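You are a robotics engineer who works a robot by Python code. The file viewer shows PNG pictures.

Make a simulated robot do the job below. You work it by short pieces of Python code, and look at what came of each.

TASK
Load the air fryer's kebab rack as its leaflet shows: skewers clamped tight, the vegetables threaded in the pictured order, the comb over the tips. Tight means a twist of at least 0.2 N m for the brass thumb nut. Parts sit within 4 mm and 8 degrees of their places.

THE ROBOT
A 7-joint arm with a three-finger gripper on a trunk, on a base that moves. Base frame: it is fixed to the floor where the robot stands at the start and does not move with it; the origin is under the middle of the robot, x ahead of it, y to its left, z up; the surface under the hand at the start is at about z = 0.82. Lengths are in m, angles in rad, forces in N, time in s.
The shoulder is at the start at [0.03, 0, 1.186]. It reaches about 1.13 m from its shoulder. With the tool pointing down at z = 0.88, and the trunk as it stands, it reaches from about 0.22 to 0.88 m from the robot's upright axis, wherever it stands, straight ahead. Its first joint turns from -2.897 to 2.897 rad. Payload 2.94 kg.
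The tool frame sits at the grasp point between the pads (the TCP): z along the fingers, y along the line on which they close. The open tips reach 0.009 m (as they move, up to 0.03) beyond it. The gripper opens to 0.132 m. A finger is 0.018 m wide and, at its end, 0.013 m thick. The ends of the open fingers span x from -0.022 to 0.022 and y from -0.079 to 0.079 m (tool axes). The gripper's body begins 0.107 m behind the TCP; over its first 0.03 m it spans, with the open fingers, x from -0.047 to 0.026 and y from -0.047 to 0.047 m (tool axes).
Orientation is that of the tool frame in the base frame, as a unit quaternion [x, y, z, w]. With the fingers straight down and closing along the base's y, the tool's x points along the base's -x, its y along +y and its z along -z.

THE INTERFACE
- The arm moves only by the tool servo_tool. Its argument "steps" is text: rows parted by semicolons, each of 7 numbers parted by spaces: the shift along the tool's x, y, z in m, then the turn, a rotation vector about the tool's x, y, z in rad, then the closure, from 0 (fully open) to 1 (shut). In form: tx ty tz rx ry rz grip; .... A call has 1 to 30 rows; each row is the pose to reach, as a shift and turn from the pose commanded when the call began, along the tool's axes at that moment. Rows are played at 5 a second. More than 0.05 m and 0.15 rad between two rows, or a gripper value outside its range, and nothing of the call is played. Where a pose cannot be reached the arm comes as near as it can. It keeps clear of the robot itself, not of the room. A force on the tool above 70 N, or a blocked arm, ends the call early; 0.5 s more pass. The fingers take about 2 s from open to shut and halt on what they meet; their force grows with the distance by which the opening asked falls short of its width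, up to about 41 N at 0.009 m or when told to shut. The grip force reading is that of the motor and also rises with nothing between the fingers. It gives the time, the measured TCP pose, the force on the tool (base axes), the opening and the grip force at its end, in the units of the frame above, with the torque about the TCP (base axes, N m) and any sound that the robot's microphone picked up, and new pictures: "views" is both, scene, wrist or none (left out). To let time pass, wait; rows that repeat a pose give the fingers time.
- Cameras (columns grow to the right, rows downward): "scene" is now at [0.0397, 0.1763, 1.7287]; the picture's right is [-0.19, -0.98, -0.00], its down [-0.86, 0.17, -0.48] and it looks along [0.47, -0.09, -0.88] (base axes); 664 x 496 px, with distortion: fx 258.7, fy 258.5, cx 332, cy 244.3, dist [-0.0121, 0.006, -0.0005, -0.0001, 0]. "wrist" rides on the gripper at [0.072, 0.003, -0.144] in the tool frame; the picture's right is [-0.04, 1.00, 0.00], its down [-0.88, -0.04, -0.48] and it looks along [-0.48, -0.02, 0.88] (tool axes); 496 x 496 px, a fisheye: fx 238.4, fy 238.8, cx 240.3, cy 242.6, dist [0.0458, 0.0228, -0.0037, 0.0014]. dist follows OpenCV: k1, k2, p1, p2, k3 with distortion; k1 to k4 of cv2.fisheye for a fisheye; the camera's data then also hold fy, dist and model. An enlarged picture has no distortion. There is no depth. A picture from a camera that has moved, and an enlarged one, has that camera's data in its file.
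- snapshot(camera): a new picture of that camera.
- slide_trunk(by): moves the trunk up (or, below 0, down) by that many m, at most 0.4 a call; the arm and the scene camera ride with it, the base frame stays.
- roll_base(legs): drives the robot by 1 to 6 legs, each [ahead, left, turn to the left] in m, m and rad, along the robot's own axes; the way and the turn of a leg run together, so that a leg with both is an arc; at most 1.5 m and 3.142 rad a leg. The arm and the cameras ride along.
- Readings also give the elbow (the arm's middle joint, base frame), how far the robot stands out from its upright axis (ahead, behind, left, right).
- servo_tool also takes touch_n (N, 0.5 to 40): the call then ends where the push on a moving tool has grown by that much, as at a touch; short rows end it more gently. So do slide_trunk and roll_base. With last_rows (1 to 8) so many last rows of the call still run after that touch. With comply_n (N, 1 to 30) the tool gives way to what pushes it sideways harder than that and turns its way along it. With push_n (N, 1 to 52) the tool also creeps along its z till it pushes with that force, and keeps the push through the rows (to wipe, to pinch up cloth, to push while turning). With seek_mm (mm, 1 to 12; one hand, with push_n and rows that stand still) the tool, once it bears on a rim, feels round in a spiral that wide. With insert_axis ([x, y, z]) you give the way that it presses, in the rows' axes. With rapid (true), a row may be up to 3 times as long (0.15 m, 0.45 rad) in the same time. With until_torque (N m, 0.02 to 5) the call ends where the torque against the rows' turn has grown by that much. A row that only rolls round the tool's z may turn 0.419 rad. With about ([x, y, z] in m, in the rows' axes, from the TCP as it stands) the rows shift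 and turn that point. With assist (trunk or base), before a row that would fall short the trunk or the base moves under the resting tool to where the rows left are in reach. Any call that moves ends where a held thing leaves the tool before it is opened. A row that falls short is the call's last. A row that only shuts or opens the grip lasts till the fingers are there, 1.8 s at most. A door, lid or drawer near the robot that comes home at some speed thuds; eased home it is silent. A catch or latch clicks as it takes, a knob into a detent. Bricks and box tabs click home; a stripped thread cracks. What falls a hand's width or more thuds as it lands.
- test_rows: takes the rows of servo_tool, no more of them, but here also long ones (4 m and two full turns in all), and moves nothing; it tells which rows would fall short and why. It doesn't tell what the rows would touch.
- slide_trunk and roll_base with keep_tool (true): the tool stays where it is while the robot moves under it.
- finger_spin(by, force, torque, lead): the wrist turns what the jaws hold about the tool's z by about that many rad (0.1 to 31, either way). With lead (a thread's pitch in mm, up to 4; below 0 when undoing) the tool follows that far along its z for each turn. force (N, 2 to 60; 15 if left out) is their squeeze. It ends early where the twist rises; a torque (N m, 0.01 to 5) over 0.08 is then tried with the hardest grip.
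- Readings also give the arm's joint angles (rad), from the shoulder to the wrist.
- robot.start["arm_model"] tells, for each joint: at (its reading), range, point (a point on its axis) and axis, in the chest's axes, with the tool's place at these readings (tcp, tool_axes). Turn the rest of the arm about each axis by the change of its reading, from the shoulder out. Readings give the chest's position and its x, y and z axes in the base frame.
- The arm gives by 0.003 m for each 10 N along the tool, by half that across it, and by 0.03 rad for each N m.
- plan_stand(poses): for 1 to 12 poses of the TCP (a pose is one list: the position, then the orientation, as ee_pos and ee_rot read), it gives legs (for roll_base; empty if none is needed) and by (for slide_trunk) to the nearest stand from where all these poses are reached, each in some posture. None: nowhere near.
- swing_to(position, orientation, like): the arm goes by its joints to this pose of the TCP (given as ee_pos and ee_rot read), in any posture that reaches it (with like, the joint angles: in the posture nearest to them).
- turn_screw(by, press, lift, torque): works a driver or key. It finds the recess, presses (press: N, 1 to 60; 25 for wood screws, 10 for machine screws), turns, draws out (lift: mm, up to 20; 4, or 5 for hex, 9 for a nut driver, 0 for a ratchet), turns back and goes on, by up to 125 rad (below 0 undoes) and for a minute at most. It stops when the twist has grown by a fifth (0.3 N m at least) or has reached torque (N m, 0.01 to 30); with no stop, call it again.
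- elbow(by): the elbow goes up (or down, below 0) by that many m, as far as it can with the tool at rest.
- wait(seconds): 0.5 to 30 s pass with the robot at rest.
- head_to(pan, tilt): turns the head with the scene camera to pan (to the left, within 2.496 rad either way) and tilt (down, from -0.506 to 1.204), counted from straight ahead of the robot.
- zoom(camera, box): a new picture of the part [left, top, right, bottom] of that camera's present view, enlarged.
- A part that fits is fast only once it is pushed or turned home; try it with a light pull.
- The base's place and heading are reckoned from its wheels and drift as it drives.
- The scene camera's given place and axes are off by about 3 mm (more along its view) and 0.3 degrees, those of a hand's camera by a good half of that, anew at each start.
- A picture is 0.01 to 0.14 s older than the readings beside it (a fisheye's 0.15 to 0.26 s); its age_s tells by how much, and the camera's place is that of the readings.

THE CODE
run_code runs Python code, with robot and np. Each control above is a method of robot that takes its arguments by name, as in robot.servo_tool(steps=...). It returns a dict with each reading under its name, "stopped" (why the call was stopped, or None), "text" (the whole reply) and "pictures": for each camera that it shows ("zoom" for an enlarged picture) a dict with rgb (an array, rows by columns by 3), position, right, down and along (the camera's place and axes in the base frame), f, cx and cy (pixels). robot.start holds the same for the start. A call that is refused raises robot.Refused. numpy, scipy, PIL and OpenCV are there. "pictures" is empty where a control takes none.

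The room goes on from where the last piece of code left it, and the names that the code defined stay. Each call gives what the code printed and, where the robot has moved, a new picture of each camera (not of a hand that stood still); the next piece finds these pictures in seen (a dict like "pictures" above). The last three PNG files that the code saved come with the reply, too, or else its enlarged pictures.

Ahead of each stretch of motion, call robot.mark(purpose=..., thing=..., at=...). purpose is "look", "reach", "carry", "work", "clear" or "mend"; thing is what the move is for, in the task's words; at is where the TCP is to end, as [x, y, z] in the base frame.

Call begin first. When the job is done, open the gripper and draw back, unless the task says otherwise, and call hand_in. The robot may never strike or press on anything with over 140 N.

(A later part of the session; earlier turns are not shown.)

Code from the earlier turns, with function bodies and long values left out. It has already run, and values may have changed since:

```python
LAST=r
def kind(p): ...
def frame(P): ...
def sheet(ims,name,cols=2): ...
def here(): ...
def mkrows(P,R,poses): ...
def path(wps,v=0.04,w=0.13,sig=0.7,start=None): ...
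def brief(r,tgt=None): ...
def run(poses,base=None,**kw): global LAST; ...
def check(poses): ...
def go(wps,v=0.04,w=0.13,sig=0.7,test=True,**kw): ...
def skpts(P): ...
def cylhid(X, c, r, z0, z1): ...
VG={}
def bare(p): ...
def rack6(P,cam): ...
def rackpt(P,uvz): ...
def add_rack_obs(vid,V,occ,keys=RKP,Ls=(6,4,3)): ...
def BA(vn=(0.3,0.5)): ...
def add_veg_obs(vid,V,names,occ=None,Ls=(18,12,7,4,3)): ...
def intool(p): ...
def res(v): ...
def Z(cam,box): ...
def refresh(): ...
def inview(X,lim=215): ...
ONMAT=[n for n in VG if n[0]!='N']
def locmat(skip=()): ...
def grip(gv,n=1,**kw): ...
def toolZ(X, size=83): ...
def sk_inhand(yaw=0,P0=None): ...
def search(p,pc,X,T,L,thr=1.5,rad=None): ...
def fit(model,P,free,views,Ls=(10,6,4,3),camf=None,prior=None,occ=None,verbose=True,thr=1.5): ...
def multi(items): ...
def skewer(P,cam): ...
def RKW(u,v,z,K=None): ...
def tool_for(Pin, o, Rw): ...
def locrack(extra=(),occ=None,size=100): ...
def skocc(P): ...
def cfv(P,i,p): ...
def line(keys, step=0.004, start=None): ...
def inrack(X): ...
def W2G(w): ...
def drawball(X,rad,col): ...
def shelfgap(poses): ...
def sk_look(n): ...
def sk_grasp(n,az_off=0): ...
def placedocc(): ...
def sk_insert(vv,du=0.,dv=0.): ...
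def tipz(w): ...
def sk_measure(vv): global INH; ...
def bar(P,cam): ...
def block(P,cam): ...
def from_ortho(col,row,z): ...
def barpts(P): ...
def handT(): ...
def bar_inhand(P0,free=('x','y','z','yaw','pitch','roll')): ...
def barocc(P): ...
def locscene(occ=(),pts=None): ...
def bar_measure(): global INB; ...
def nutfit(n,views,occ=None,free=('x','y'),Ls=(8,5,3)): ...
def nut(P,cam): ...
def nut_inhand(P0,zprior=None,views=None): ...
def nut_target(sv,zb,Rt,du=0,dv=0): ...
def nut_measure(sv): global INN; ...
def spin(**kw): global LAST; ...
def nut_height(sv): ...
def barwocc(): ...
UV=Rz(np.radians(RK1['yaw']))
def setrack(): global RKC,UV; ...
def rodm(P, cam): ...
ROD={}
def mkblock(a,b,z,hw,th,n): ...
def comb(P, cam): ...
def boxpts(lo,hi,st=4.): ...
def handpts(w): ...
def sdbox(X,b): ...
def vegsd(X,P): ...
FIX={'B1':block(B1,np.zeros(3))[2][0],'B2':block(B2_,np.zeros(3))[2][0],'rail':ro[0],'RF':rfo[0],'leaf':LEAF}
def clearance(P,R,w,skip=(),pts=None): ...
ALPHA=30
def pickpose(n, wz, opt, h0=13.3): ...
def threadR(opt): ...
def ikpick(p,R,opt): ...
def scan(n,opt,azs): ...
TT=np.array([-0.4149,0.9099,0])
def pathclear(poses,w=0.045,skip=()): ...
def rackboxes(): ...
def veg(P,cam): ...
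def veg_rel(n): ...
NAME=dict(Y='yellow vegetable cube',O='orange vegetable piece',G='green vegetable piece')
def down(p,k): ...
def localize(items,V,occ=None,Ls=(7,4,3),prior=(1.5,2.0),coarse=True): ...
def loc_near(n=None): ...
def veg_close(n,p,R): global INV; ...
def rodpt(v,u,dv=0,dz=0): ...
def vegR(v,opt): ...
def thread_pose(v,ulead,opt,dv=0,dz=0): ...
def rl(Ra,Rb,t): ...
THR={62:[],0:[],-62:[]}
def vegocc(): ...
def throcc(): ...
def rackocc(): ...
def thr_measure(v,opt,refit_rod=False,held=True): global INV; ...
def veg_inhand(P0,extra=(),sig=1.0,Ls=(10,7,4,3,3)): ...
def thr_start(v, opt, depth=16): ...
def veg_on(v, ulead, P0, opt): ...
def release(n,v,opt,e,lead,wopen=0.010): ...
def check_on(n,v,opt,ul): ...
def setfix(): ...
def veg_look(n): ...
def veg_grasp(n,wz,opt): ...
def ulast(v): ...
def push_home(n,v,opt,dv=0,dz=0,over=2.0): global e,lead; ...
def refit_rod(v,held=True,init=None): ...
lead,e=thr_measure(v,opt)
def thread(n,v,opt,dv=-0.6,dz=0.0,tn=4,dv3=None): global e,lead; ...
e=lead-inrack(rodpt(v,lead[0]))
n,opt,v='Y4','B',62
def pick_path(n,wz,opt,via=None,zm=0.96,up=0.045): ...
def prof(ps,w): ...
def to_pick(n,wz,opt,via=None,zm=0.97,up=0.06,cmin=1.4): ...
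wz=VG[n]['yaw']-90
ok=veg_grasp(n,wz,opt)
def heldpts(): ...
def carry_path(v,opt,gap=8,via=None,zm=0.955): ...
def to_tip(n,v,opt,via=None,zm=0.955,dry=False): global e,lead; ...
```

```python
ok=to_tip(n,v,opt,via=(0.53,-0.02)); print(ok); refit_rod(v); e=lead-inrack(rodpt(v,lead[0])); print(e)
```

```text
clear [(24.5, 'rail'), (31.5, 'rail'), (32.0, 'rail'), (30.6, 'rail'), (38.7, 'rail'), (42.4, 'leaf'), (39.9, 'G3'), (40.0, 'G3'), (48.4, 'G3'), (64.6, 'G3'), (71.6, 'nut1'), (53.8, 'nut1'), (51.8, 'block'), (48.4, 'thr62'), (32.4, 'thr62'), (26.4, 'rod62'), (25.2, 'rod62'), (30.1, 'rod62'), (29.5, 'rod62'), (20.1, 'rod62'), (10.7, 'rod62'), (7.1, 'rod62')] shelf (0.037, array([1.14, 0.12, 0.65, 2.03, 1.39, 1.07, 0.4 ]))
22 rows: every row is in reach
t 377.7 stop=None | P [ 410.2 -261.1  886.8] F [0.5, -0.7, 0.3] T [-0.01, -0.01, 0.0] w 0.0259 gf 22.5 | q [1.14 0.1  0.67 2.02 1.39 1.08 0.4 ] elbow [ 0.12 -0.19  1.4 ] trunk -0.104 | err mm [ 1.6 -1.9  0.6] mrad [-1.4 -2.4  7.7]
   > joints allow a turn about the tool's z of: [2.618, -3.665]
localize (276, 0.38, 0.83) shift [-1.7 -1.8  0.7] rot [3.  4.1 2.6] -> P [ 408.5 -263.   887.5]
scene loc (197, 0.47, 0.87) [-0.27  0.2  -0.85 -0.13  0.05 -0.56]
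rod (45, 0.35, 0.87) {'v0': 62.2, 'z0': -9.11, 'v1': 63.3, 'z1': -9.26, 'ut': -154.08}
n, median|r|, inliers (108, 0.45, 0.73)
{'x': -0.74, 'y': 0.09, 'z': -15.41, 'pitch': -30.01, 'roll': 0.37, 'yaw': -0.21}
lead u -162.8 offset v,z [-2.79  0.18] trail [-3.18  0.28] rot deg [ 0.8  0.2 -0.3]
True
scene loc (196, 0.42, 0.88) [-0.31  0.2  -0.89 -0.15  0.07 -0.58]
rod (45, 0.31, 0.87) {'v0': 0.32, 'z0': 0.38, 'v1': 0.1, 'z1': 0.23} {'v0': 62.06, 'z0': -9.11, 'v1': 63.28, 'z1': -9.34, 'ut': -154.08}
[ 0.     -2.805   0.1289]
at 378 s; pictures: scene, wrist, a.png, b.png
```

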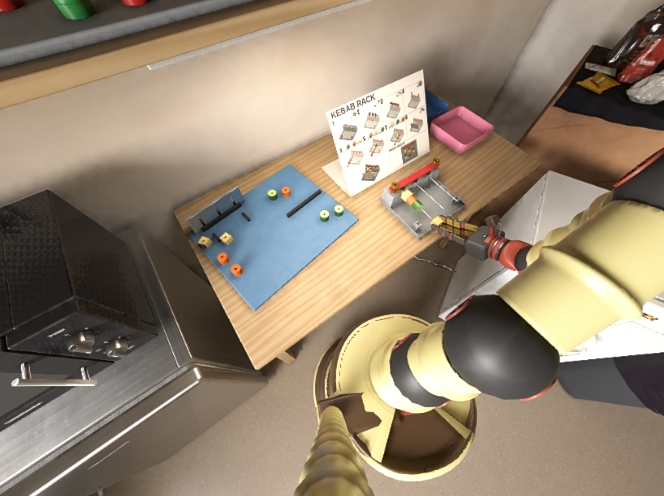

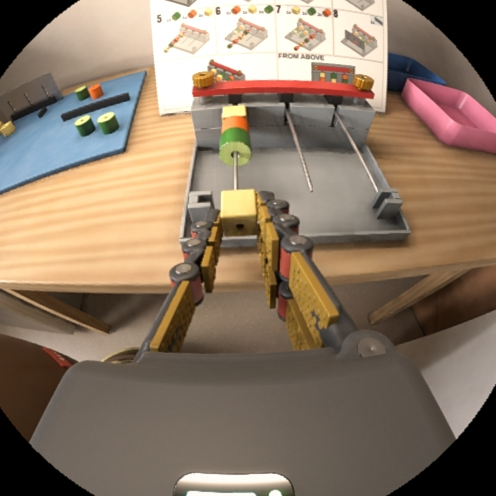

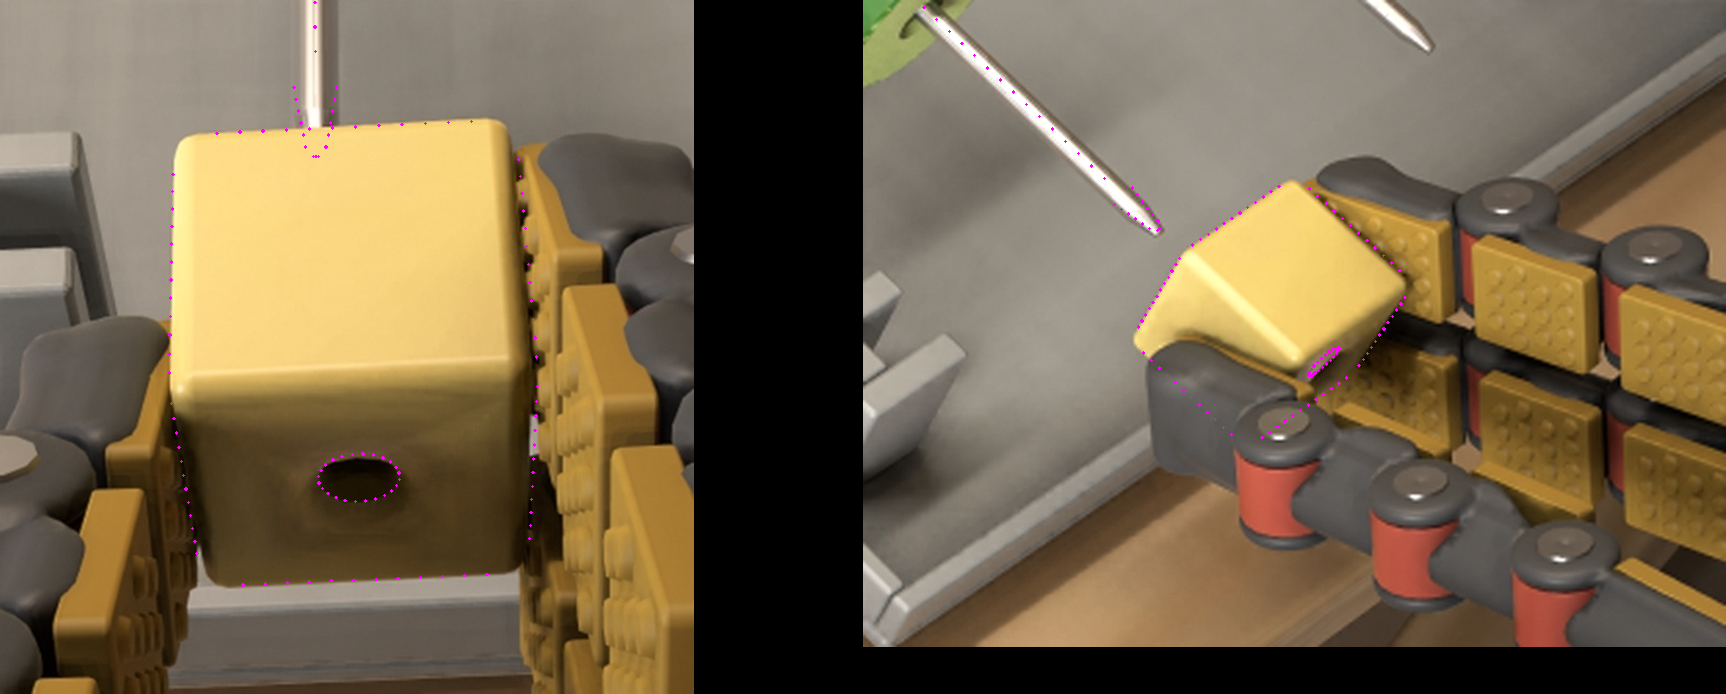

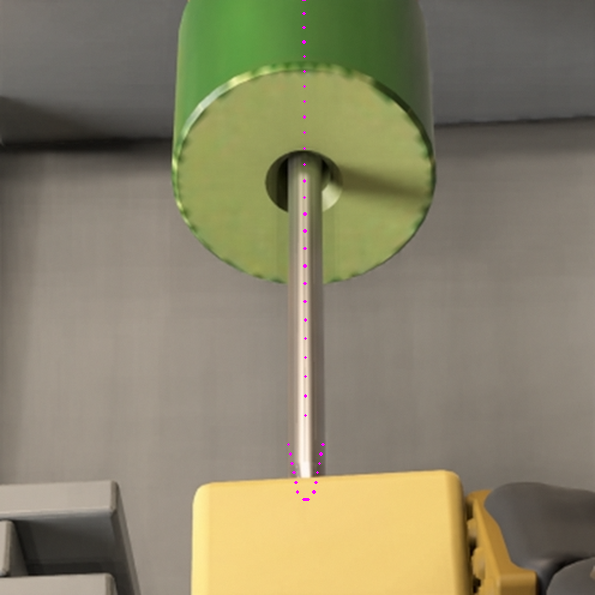

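```python
ok=thread(n,v,opt,dv=-1.6,dz=-0.5,tn=4,dv3=-2.2); print(ok); refit_rod(v); e=lead-inrack(rodpt(v,lead[0])); print(e)
```

```text
15 rows; clear (np.float64(9.2), 'guide1')
t 381.5 stop=stopped in row 15: the force on the tool changed by as much as was asked; the commanded pose now lies on the row's line, as far along as the tool got | P [ 466.5 -233.2  884.3] F [-0.4, -0.6, 0.5] T [0.0, -0.01, 0.01] w 0.0259 gf 22.0 | q [0.98 0.1  0.69 2.   1.56 1.02 0.4 ] elbow [ 0.15 -0.17  1.39] trunk -0.105 | err mm [-1.5  2.5 -2.3] mrad [-0.9 -3.9 -1.9]
   > joints allow a turn about the tool's z of: [2.618, -3.665]
   > stopped in row 15: the force on the tool changed by as much as was asked; the commanded pose now lies on the row's line, as far along as the tool got
localize (240, 0.49, 0.78) shift [-0.9 -2.7  1.3] rot [ 3.1 -0.4 -0.1] -> P [ 465.6 -236.   885.5]
scene loc (199, 0.49, 0.85) [-0.3   0.27 -0.87 -0.11  0.03 -0.54]
rod (13, 0.91, 0.77) {'v0': 62.19, 'z0': -9.11, 'v1': 63.04, 'z1': -9.26, 'ut': -154.08}
n, median|r|, inliers (103, 0.59, 0.77)
{'x': -0.63, 'y': -0.04, 'z': -14.56, 'pitch': -31.56, 'roll': 0.26, 'yaw': 0.03}
lead u -100.2 offset v,z [-1.71 -0.36] trail [-1.66 -1.2 ] rot deg [-0.1 -1.8  0.2]
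gap to the one before -0.1
True
scene loc (199, 0.49, 0.85) [-0.28  0.27 -0.85 -0.11  0.03 -0.53]
rod (15, 0.77, 0.8) {'v0': 0.49, 'z0': 0.4, 'v1': 0.06, 'z1': 0.17} {'v0': 61.95, 'z0': -9.2, 'v1': 61.92, 'z1': -8.16, 'ut': -154.08}
[-0.     -0.8616 -1.0182]
at 382 s; pictures: scene, wrist, a.png, b.png
```

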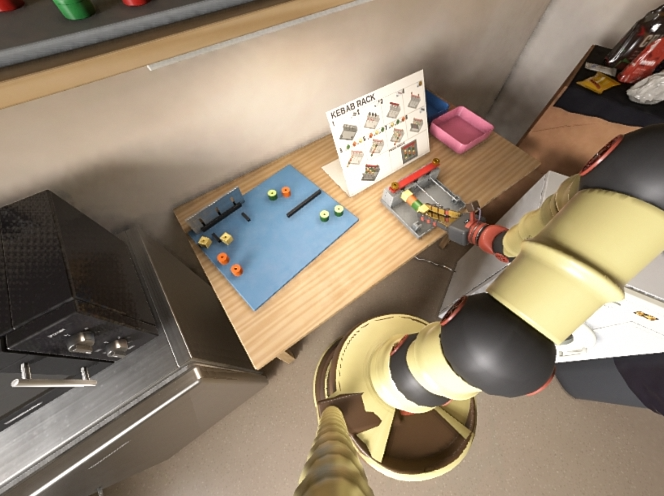

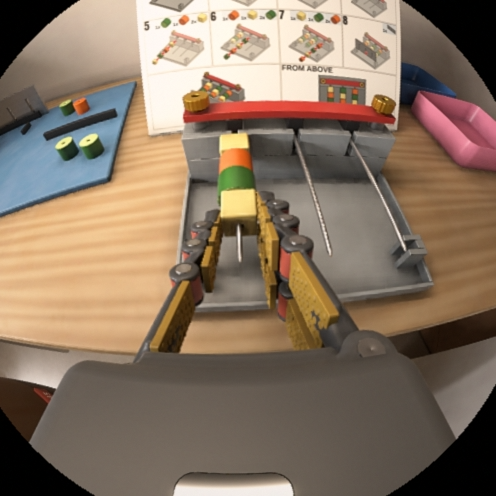

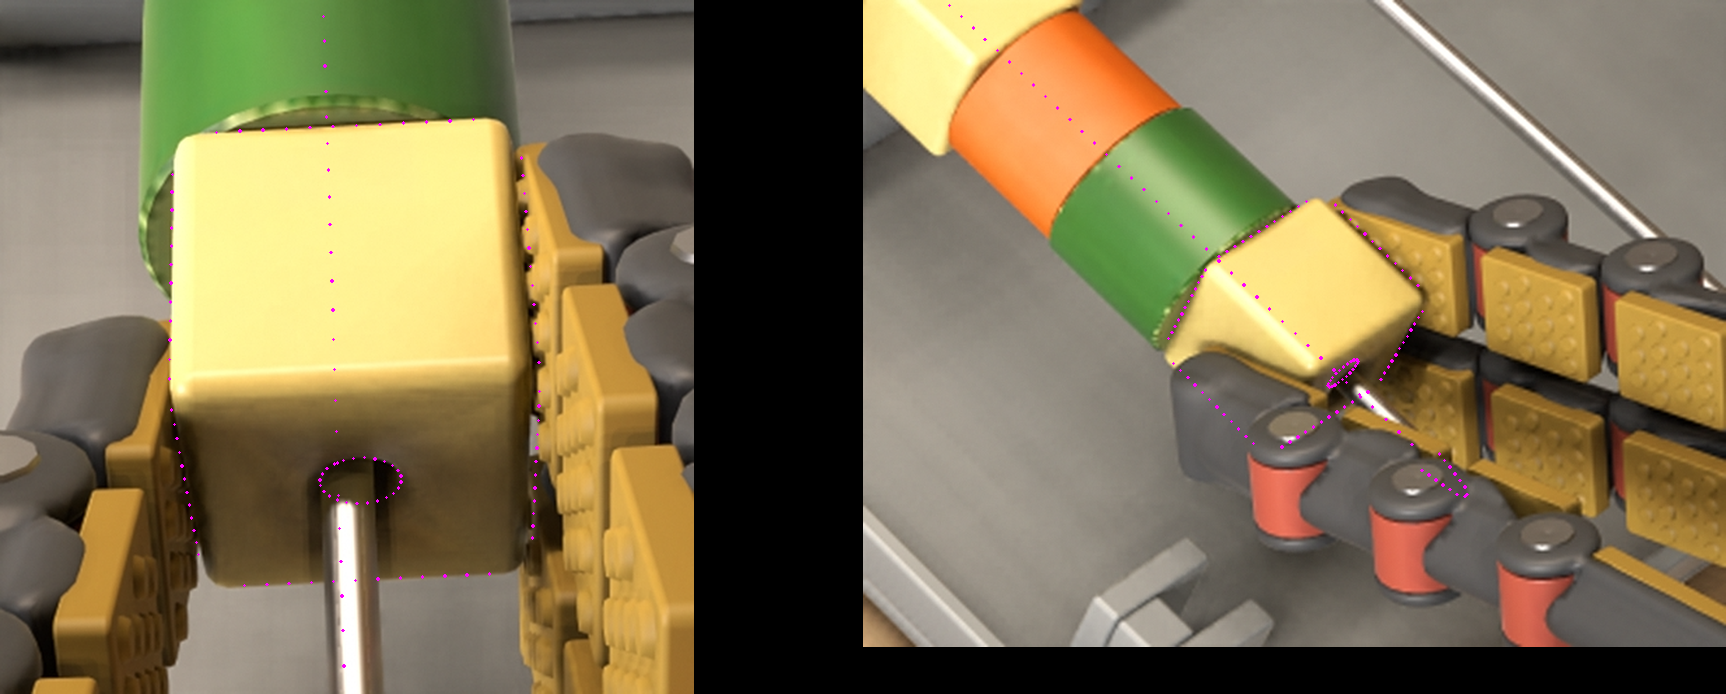

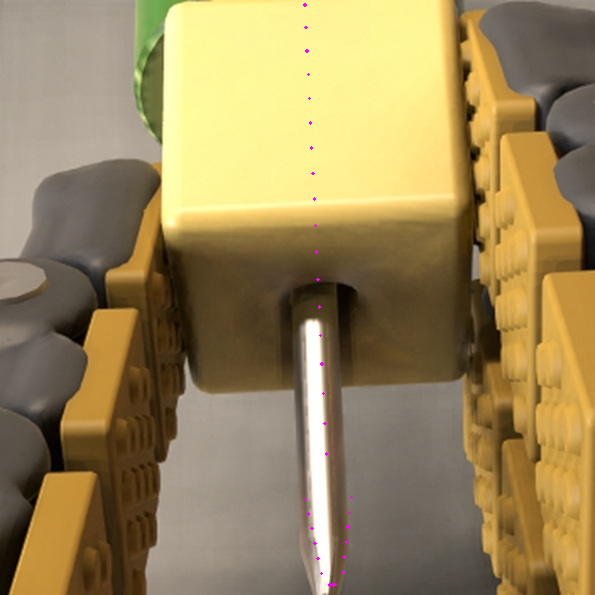

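```python
ROD[62].update(v0=62.1,v1=62.3,z0=-9.15,z1=-9.2); e=np.array([0,-1.1,-0.6])
release(n,v,opt,e,lead,wopen=0.011); refit_rod(62,held=False); print(THR)
```

```text
t 382.4 stop=None | P [ 466.7 -232.8  884.6] F [0.4, 0.2, 0.2] T [0.01, -0.01, -0.03] w 0.0372 gf 0.2 | q [0.98 0.09 0.69 2.01 1.56 1.02 0.4 ] elbow [ 0.14 -0.17  1.39] trunk -0.105 | err mm [ 1.5  2.4 -0.7] mrad [-2.1  1.2 -1.6]
   > joints allow a turn about the tool's z of: [2.618, -3.665]
localize (247, 0.49, 0.78) shift [-1.7 -1.6  1.5] rot [2.9 0.5 1.4] -> P [ 465.  -234.5  886.1]
scene loc (194, 0.45, 0.86) [-0.38  0.27 -0.93 -0.1   0.07 -0.49]
n, median|r|, inliers (158, 0.55, 0.75)
Y4 on skewer 62 lead u -100.3 {'x': -0.47, 'y': 0.89, 'z': 0.05, 'yaw': 0.2}
scene loc (193, 0.45, 0.85) [-0.38  0.28 -0.95 -0.1   0.07 -0.51]
rod (25, 0.55, 0.6) {'v0': 0.39, 'z0': 0.4, 'v1': 0.06, 'z1': 0.17} {'v0': 62.13, 'z0': -9.21, 'v1': 62.93, 'z1': -9.58, 'ut': -154.08}
{62: [('Y3', np.float64(-22.122741977558483), np.float64(26.229146469531827)), ('O3', np.float64(-49.10891868632423), np.float64(25.06148679231527)), ('G4', np.float64(-74.78716738407256), 25.5), ('Y4', np.float64(-100.27083974974312), np.float64(26.229146469531827))], 0: [], -62: []}
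at 382 s; pictures: scene, wrist, a.png, b.png
```

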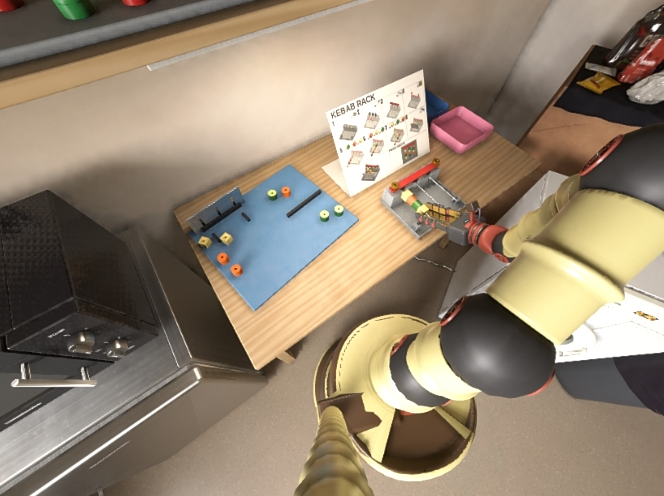

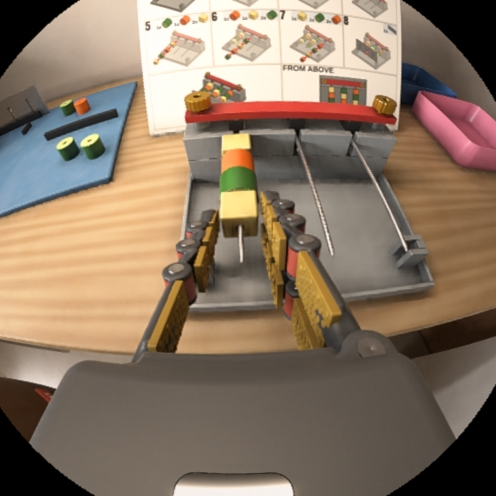

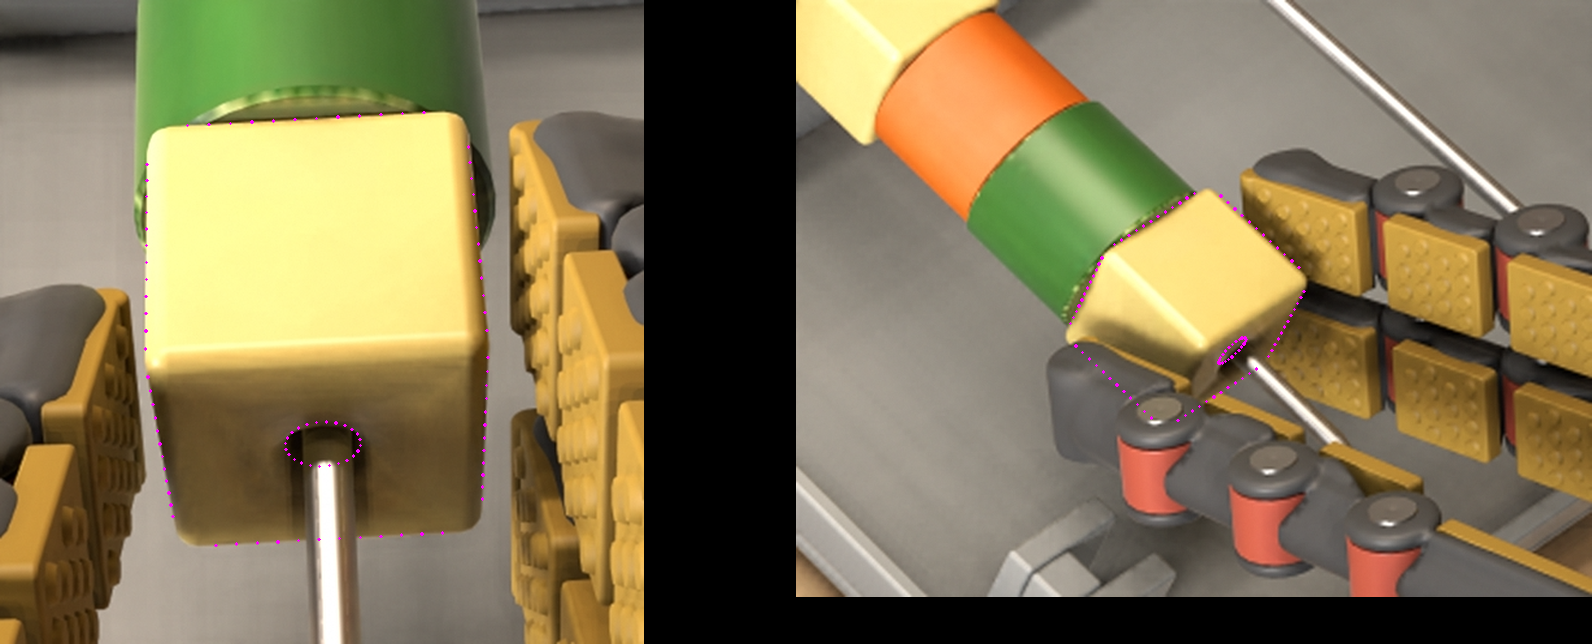

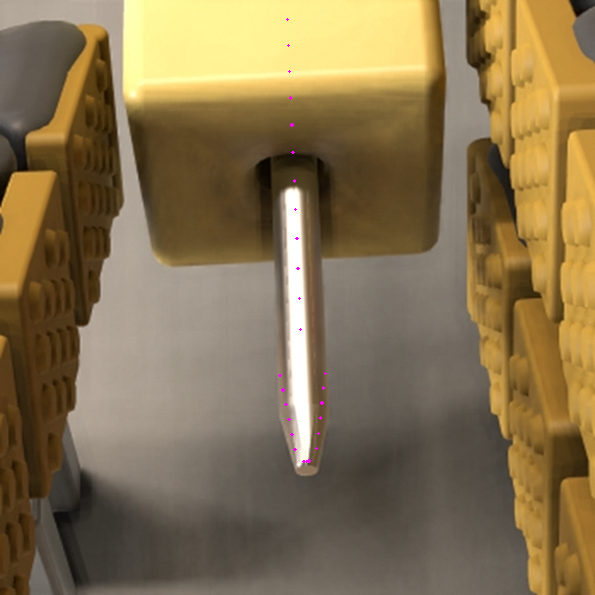

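```python
ROD[62].update(v1=62.8,z1=-9.3); setfix(); print(FIX['mw'],TT, ALPHA)
save=dict(INV)
def nominal(n,opt):
    P=dict(VG[n]); s=1 if opt=='B' else -1
    return dict(P,x=s*1.5,y=0,z=-16.2,yaw=0,pitch=-30*s,roll=0)
for opt_ in 'BA':
    INV=nominal('G1',opt_)
    for v_ in (0,-62):
        L=[]
        for u in (-165,-150,-135,-120,-100,-75,-48,-22):
            p,R=thread_pose(v_,u,opt_); c=clearance(p,R,0.031,skip=['rod%d'%v_]); c2=clearance(p,R,0.042,skip=['rod%d'%v_]); L.append((u,float(c[0]),c[1],float(c2[0]),c2[1]))
        print(opt_,v_,L)
INV=save
for n_ in ONMAT:
    for opt_ in 'BA':
        ws=[VG[n_]['yaw']+k*90 for k in(-1,0,1)] if VG[n_]['_cube'] else range(-130,-10,15)
        L=[]
        for w_ in ws:
            p,R=pickpose(n_,w_,opt_); c=clearance(p,R,2*VG[n_]['r']*1e-3+.013,skip=(n_,)); L.append('%d:%.0f%s'%(w_,c[0],c[1]))
        print(n_,opt_,L)
```

```text
(array([0., 0., 0.]), array([[ 0.9099, -0.4149,  0.    ],
       [ 0.4149,  0.9099,  0.    ],
       [ 0.    ,  0.    ,  1.    ]]), (0.5, 0.448, 0.8), (0.9, 0.9, 1.125)) [-0.4149  0.9099  0.    ] 30
B 0 [(-165, 19.6, 'rim', 19.6, 'rim'), (-150, 15.4, 'rim', 15.4, 'rim'), (-135, 18.3, 'rim', 18.3, 'rim'), (-120, 17.7, 'thr62', 12.4, 'thr62'), (-100, 9.6, 'thr62', 4.3, 'thr62'), (-75, 9.5, 'thr62', 4.0, 'thr62'), (-48, 5.5, 'thr62', -0.0, 'thr62'), (-22, 2.6, 'block', -0.0, 'thr62')]
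B -62 [(-165, 19.6, 'rim', 19.6, 'rim'), (-150, 15.4, 'rim', 15.4, 'rim'), (-135, 10.2, 'guide-1', 10.2, 'guide-1'), (-120, -1.7, 'guide-1', -1.7, 'guide-1'), (-100, -1.2, 'guide-1', -1.2, 'guide-1'), (-75, 9.7, 'guide-1', 9.7, 'guide-1'), (-48, 22.9, 'rod0', 18.3, 'rod0'), (-22, 2.6, 'block', 2.6, 'block')]
A 0 [(-165, 19.6, 'rim', 19.6, 'rim'), (-150, 15.4, 'rim', 15.4, 'rim'), (-135, 18.3, 'rim', 16.7, 'thr62'), (-120, 17.5, 'thr62', 12.0, 'thr62'), (-100, 9.5, 'thr62', 4.0, 'thr62'), (-75, 9.5, 'thr62', 4.0, 'thr62'), (-48, 5.5, 'thr62', -0.0, 'thr62'), (-22, 2.6, 'block', -0.0, 'thr62')]
A -62 [(-165, 19.7, 'rim', 19.7, 'rim'), (-150, 15.4, 'rim', 15.4, 'rim'), (-135, 10.9, 'guide-1', 10.9, 'guide-1'), (-120, 8.5, 'guide-1', 8.5, 'guide-1'), (-100, 11.1, 'guide-1', 11.1, 'guide-1'), (-75, 20.4, 'rod0', 14.9, 'rod0'), (-48, 20.3, 'rod0', 14.8, 'rod0'), (-22, 2.7, 'block', 2.7, 'block')]
Y1 B ['-117:-5comb', '-27:8B2', '62:3B2']
Y1 A ['-117:-3comb', '-27:8B2', '62:-3B2']
Y2 B ['-133:15B2', '-43:-3B2', '46:8B2']
Y2 A ['-133:3B2', '-43:8B2', '46:8B2']
O1 B ['-130:6Y2', '-115:12Y2', '-100:16Y2', '-85:12O2', '-70:11O2', '-55:11O2', '-40:6O2', '-25:7O2']
O1 A ['-130:15Y2', '-115:12Y2', '-100:8O2', '-85:5O2', '-70:10O2', '-55:11O2', '-40:6O2', '-25:1O2']
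O2 B ['-130:22O1', '-115:16O1', '-100:8O1', '-85:0O1', '-70:2O1', '-55:7O1', '-40:12O1', '-25:9O1']
O2 A ['-130:32O1', '-115:29O1', '-100:21O1', '-85:12O1', '-70:6O1', '-55:7O1', '-40:12O1', '-25:11O1']
O4 B ['-130:8G1', '-115:15G1', '-100:21G1', '-85:17G1', '-70:9G1', '-55:3G1', '-40:-3G1', '-25:-5G1']
O4 A ['-130:-3G1', '-115:3G1', '-100:8G1', '-85:16G1', '-70:21G1', '-55:16G1', '-40:9G1', '-25:2G1']
G1 B ['-130:-2O4', '-115:2O4', '-100:8O4', '-85:17O4', '-70:19O4', '-55:13O4', '-40:5O4', '-25:-2O4']
G1 A ['-130:5O4', '-115:13O4', '-100:19O4', '-85:18O4', '-70:9O4', '-55:2O4', '-40:-2O4', '-25:-4O4']
G2 B ['-130:-2G3', '-115:0G3', '-100:8G3', '-85:15G3', '-70:24G3', '-55:20G3', '-40:13G3', '-25:4G3']
G2 A ['-130:3G3', '-115:12G3', '-100:19G3', '-85:25G3', '-70:16G3', '-55:8G3', '-40:1G3', '-25:-2G3']
G3 B ['-130:6G2', '-115:15G2', '-100:21G2', '-85:25G2', '-70:16G2', '-55:9G2', '-40:3G2', '-25:-4G2']
G3 A ['-130:-4G2', '-115:2G2', '-100:8G2', '-85:15G2', '-70:24G2', '-55:22G2', '-40:16G2', '-25:7G2']
at 382 s; pictures: none, as the robot has not moved
```

```python
n,wz,opt,v='G3',-75,'B',0
ps,p=pick_path(n,wz,opt,(0.50,-0.08),0.965,0.055); print([(float(a),b) for a,b in prof(ps,0.04)])
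ok=to_pick(n,wz,opt,via=(0.50,-0.08),zm=0.965,up=0.055); print(ok)
```

```text
[(3.0, 'thr62'), (3.0, 'thr62'), (8.2, 'thr62'), (15.3, 'thr62'), (19.2, 'thr62'), (23.9, 'thr62'), (31.6, 'thr62'), (38.9, 'nut1'), (37.7, 'nut1'), (38.4, 'nut1'), (43.7, 'nut1'), (53.6, 'nut1'), (65.3, 'nut1'), (77.8, 'nut1'), (67.8, 'G3'), (56.6, 'G3'), (49.3, 'G3'), (42.5, 'G3'), (31.2, 'G3'), (16.9, 'G3'), (11.7, 'G3')]
clear (np.float64(1.6), 'thr62') (np.float64(11.0), 'G3') shelf (0.073, array([-0.35,  0.35,  0.2 ,  1.87, -0.69,  0.9 ,  2.15]))
21 rows: every row is in reach
t 387.7 stop=None | P [567.4  52.3 900.4] F [-0.5, -0.7, 0.9] T [0.02, -0.02, -0.03] w 0.0439 gf 0.1 | q [-0.35  0.32  0.25  1.85 -0.7   0.9   2.16] elbow [0.24 0.08 1.42] trunk -0.105 | err mm [ 4.1 -1.9 -2.1] mrad [-8.4  1.1 -7.4]
   > joints allow a turn about the tool's z of: [0.873, -5.061]
localize (250, 0.76, 0.69) shift [-1.3  3.3  1.7] rot [ 2.7 -2.9  0.2] -> P [566.1  55.6 902. ]
n, median|r|, inliers (94, 0.98, 0.57)
G3 change [-0.01, 0.06]
True
at 388 s; pictures: scene, wrist, a.png
```

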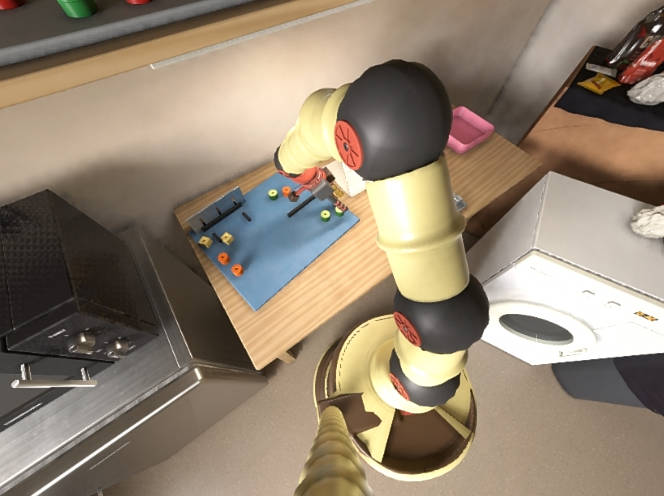

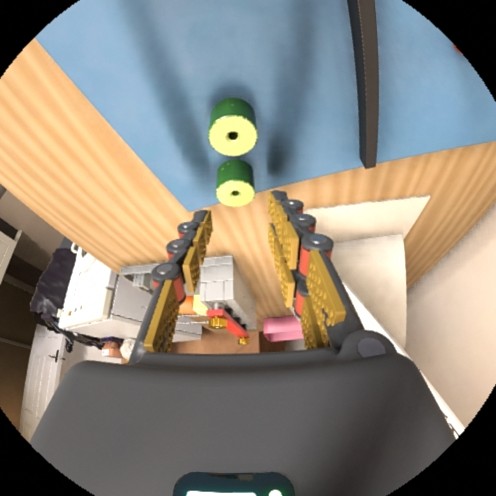

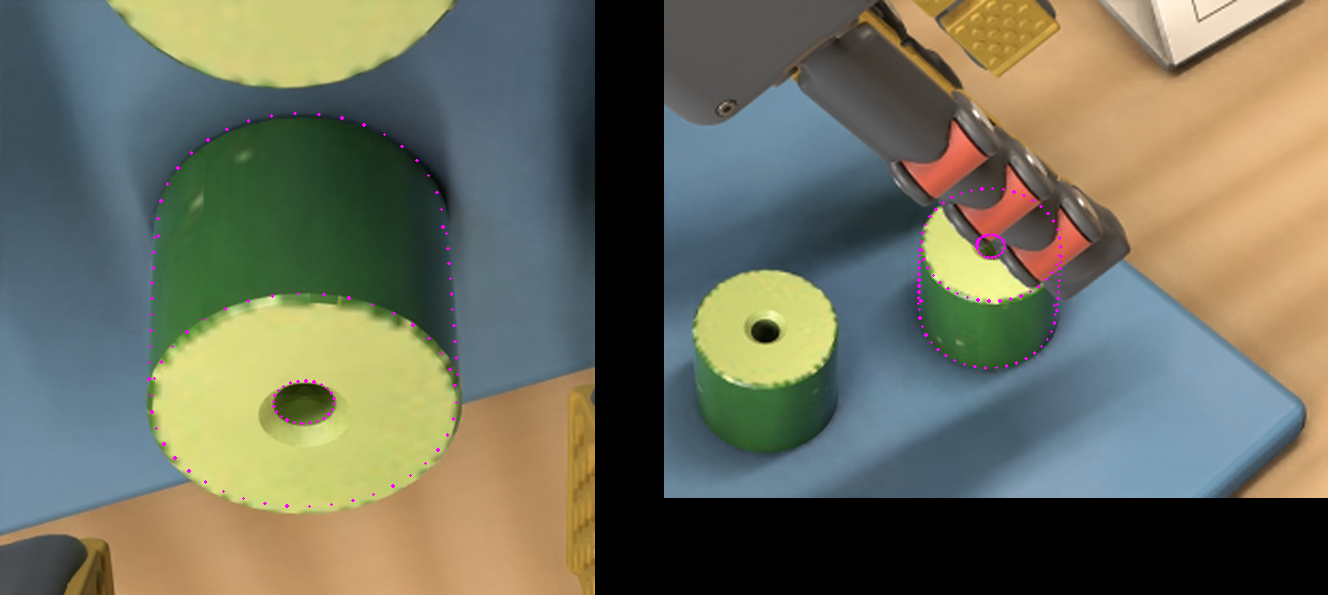

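```python
for k in ('G1','G2','G3'): VG[k].update(r=15.85,bev=0.2)
veg_look(n); ok=veg_grasp(n,wz,opt); print(ok)
```

```text
localize (254, 0.48, 0.8) shift [-0.2 -0.  -0.2] rot [ 3.  -1.8  0.6] -> P [566.   55.5 901.9]
n, median|r|, inliers (104, 0.48, 0.74)
G3 change [-0.04, 0.04]
clear at grip (np.float64(18.7), 'G2')
t 389.5 stop=None | P [563.1  52.4 866.9] F [0.2, 1.3, 0.2] T [-0.01, 0.01, -0.02] w 0.0439 gf 0.2 | q [-0.35  0.35  0.28  1.86 -0.73  0.84  2.21] elbow [0.26 0.08 1.41] trunk -0.105 | err mm [-0.2 -1.9 -3.5] mrad [-3.6  4.3  1.5]
   > joints allow a turn about the tool's z of: [0.873, -5.236]
localize (252, 0.66, 0.72) shift [0.3 0.8 3.5] rot [ 4.1 -2.   0.3] -> P [563.4  53.1 870.5]
left to go, world [-0.1452  1.1191 -0.0195]
t 391.2 stop=None | P [562.4  55.6 869.5] F [0.5, 0.4, 0.5] T [0.03, 0.01, 0.02] w 0.0302 gf 18.5 | q [-0.35  0.35  0.28  1.86 -0.73  0.85  2.21] elbow [0.26 0.08 1.41] trunk -0.105 | err mm [-0.9  1.4 -1. ] mrad [-5.6  3.2 -1.6]
   > joints allow a turn about the tool's z of: [0.873, -5.236]
localize (150, 0.8, 0.66) shift [ 0.1 -1.3  0.1] rot [ 2.6 -2.5  1. ] -> P [562.5  54.3 869.6]
{'x': 0.47, 'y': -0.76, 'z': -15.47, 'yaw': 0.14, 'pitch': -30.09, 'roll': -0.27}
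n, median|r|, inliers (74, 0.71, 0.7)
{'x': -0.32, 'y': 0.1, 'z': -16.28, 'pitch': -29.07, 'roll': -0.23}
True
at 391 s; pictures: scene, wrist, a.png
```

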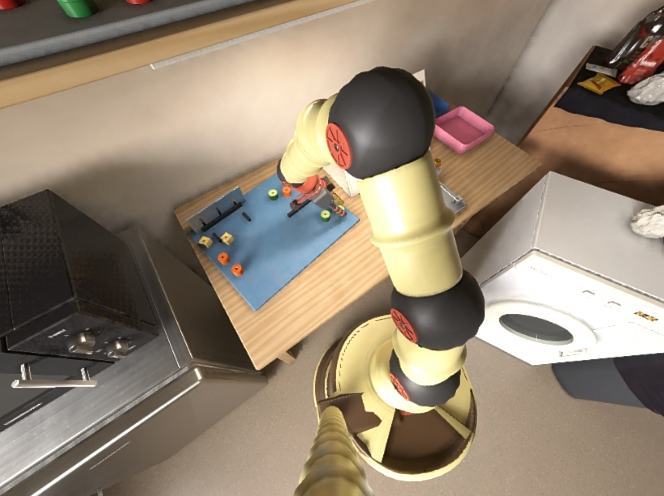

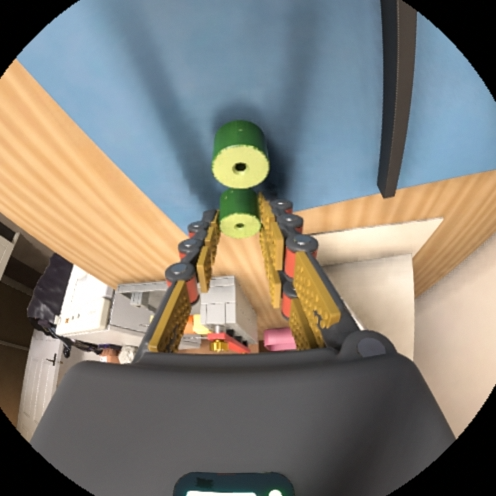

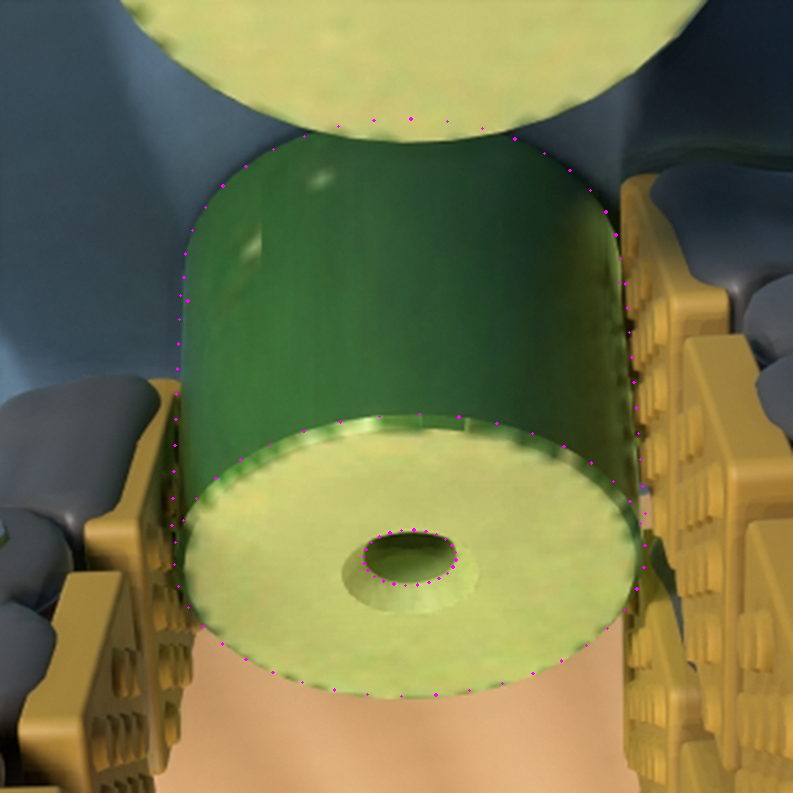

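```python
ok=to_tip(n,v,opt,via=(0.48,-0.13),zm=0.96); print(ok)
if ok: refit_rod(v); e=lead-inrack(rodpt(v,lead[0])); print(e)
```

```text
clear [(18.1, 'G2'), (26.1, 'G2'), (40.6, 'G2'), (62.0, 'G2'), (85.1, 'G2'), (71.2, 'bar'), (54.3, 'bar'), (40.7, 'nut1'), (41.3, 'nut1'), (45.5, 'nut1'), (37.5, 'thr62'), (25.1, 'thr62'), (15.8, 'thr62'), (12.5, 'thr62'), (19.2, 'rod62'), (26.8, 'rod0'), (32.3, 'rod0'), (30.6, 'rod0'), (21.0, 'rod0'), (11.2, 'rod0'), (7.4, 'rod0')] shelf (0.075, array([1.15, 0.31, 0.48, 1.94, 1.36, 1.11, 0.46]))
21 rows: every row is in reach
t 396.0 stop=None | P [ 434.  -320.4  886.1] F [-0.4, -0.2, -0.6] T [0.02, -0.03, 0.03] w 0.0302 gf 18.7 | q [1.15 0.28 0.53 1.92 1.35 1.1  0.46] elbow [ 0.13 -0.23  1.39] trunk -0.105 | err mm [ 0.9 -2.4 -1.2] mrad [-3.5  2.5  3.2]
   > joints allow a turn about the tool's z of: [2.618, -3.665]
localize (283, 0.57, 0.78) shift [-2.  -1.1  1. ] rot [ 0.4 -0.6  3.1] -> P [ 432.  -321.6  887.1]
scene loc (197, 0.44, 0.85) [-0.25  0.21 -0.98 -0.07  0.01 -0.53]
rod (95, 0.31, 0.91) {'v0': 0.29, 'z0': -9.36, 'v1': 0.05, 'z1': -8.87, 'ut': -154.38}
n, median|r|, inliers (141, 1.02, 0.56)
{'x': -0.09, 'y': -0.01, 'z': -15.84, 'pitch': -29.25, 'roll': -0.38}
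lead u -165.1 offset v,z [-2.71  0.2 ] trail [-2.81  0.2 ] rot deg [ 0.2 -0.   0.1]
True
scene loc (197, 0.45, 0.85) [-0.3   0.24 -1.03 -0.06  0.02 -0.52]
rod (92, 0.33, 0.85) {'v0': 0.09, 'z0': 0.25, 'v1': 0.1, 'z1': 0.22} {'v0': 0.27, 'z0': -9.35, 'v1': 0.1, 'z1': -8.87, 'ut': -154.38}
[ 0.     -2.7673 -0.1666]
at 396 s; pictures: scene, wrist, a.png, b.png
```

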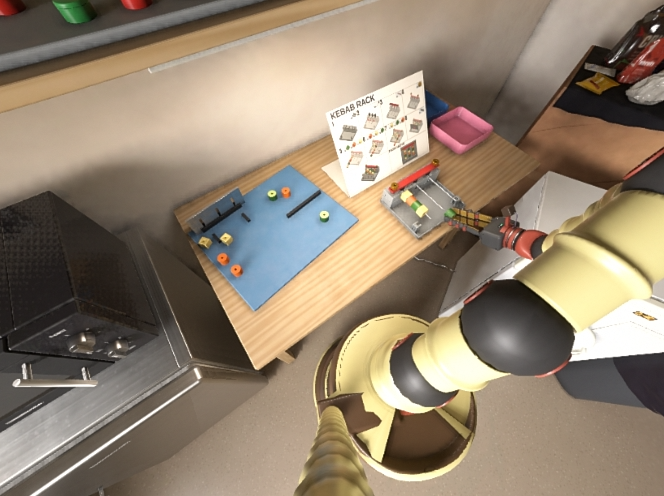

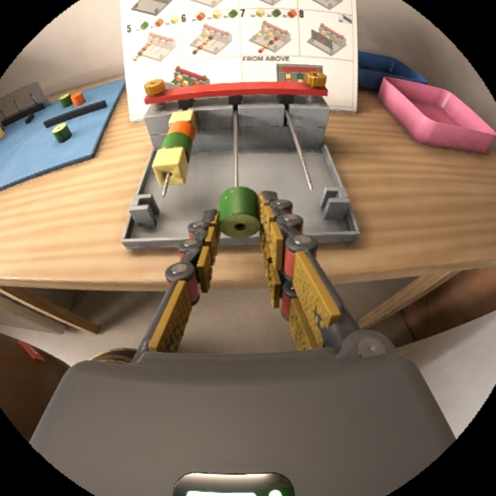

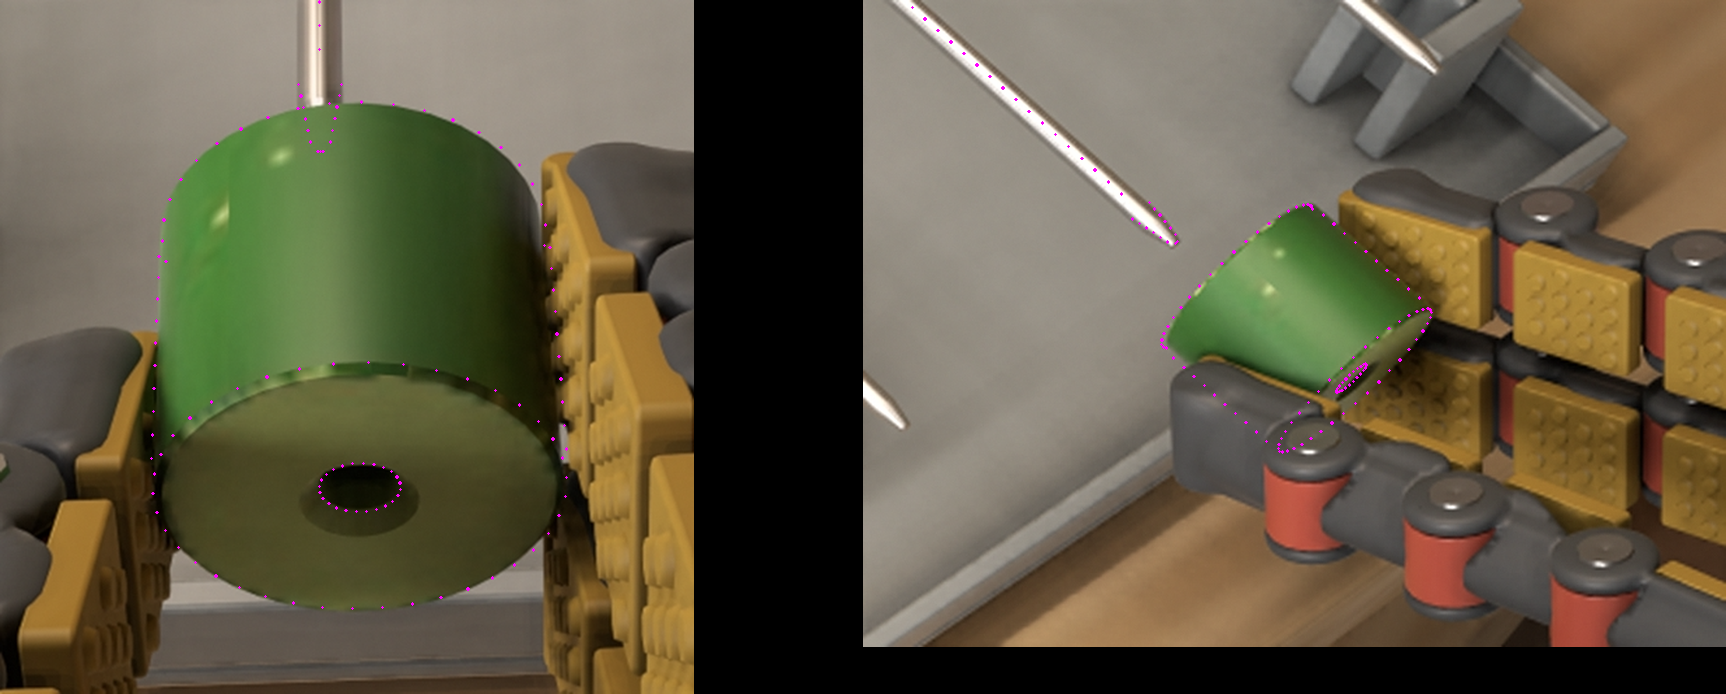

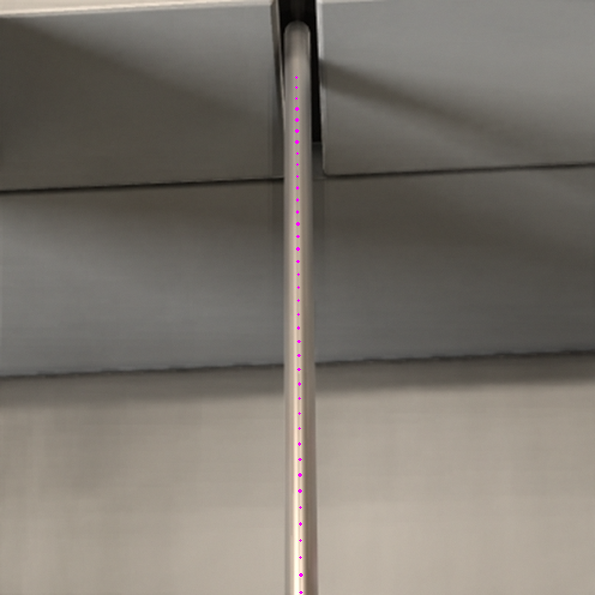

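```python
ok=thread(n,v,opt,dv=-0.8,dz=-0.5,tn=4,dv3=-1.1); print(ok); print(e)
```

```text
29 rows; clear (np.float64(-0.6), 'block')
t 403.0 stop=stopped in row 29: the force on the tool changed by as much as was asked; the commanded pose now lies on the row's line, as far along as the tool got | P [ 563.7 -260.9  886.3] F [-0.3, -0.2, -0.5] T [-0.02, 0.0, 0.0] w 0.0302 gf 19.1 | q [0.84 0.3  0.54 1.86 1.61 0.99 0.52] elbow [ 0.21 -0.2   1.37] trunk -0.108 | err mm [-1.  -0.7  0.2] mrad [ 9.3 -2.9 -7.2]
   > joints allow a turn about the tool's z of: [2.443, -3.84]
   > stopped in row 29: the force on the tool changed by as much as was asked; the commanded pose now lies on the row's line, as far along as the tool got
localize (111, 0.66, 0.71) shift [-2.1 -0.5  0.8] rot [-3.2 -0.3 -2.3] -> P [ 561.6 -261.4  887.1]
scene loc (123, 0.53, 0.78) [-0.54  0.42 -0.94 -0.06 -0.05 -0.44]
rod (30, 0.57, 1.0) {'v0': 0.47, 'z0': -9.34, 'v1': -0.37, 'z1': -8.88, 'ut': -154.38}
n, median|r|, inliers (135, 1.31, 0.47)
{'x': -0.69, 'y': 0.24, 'z': -16.09, 'pitch': -30.62, 'roll': -0.72}
lead u -22.2 offset v,z [-1.13  0.37] trail [-0.74 -0.38] rot deg [-0.9 -1.7 -0.3]
gap to the one before 0.3
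True
[ 0.     -1.1345  0.3687]
at 404 s; pictures: scene, wrist, a.png
```

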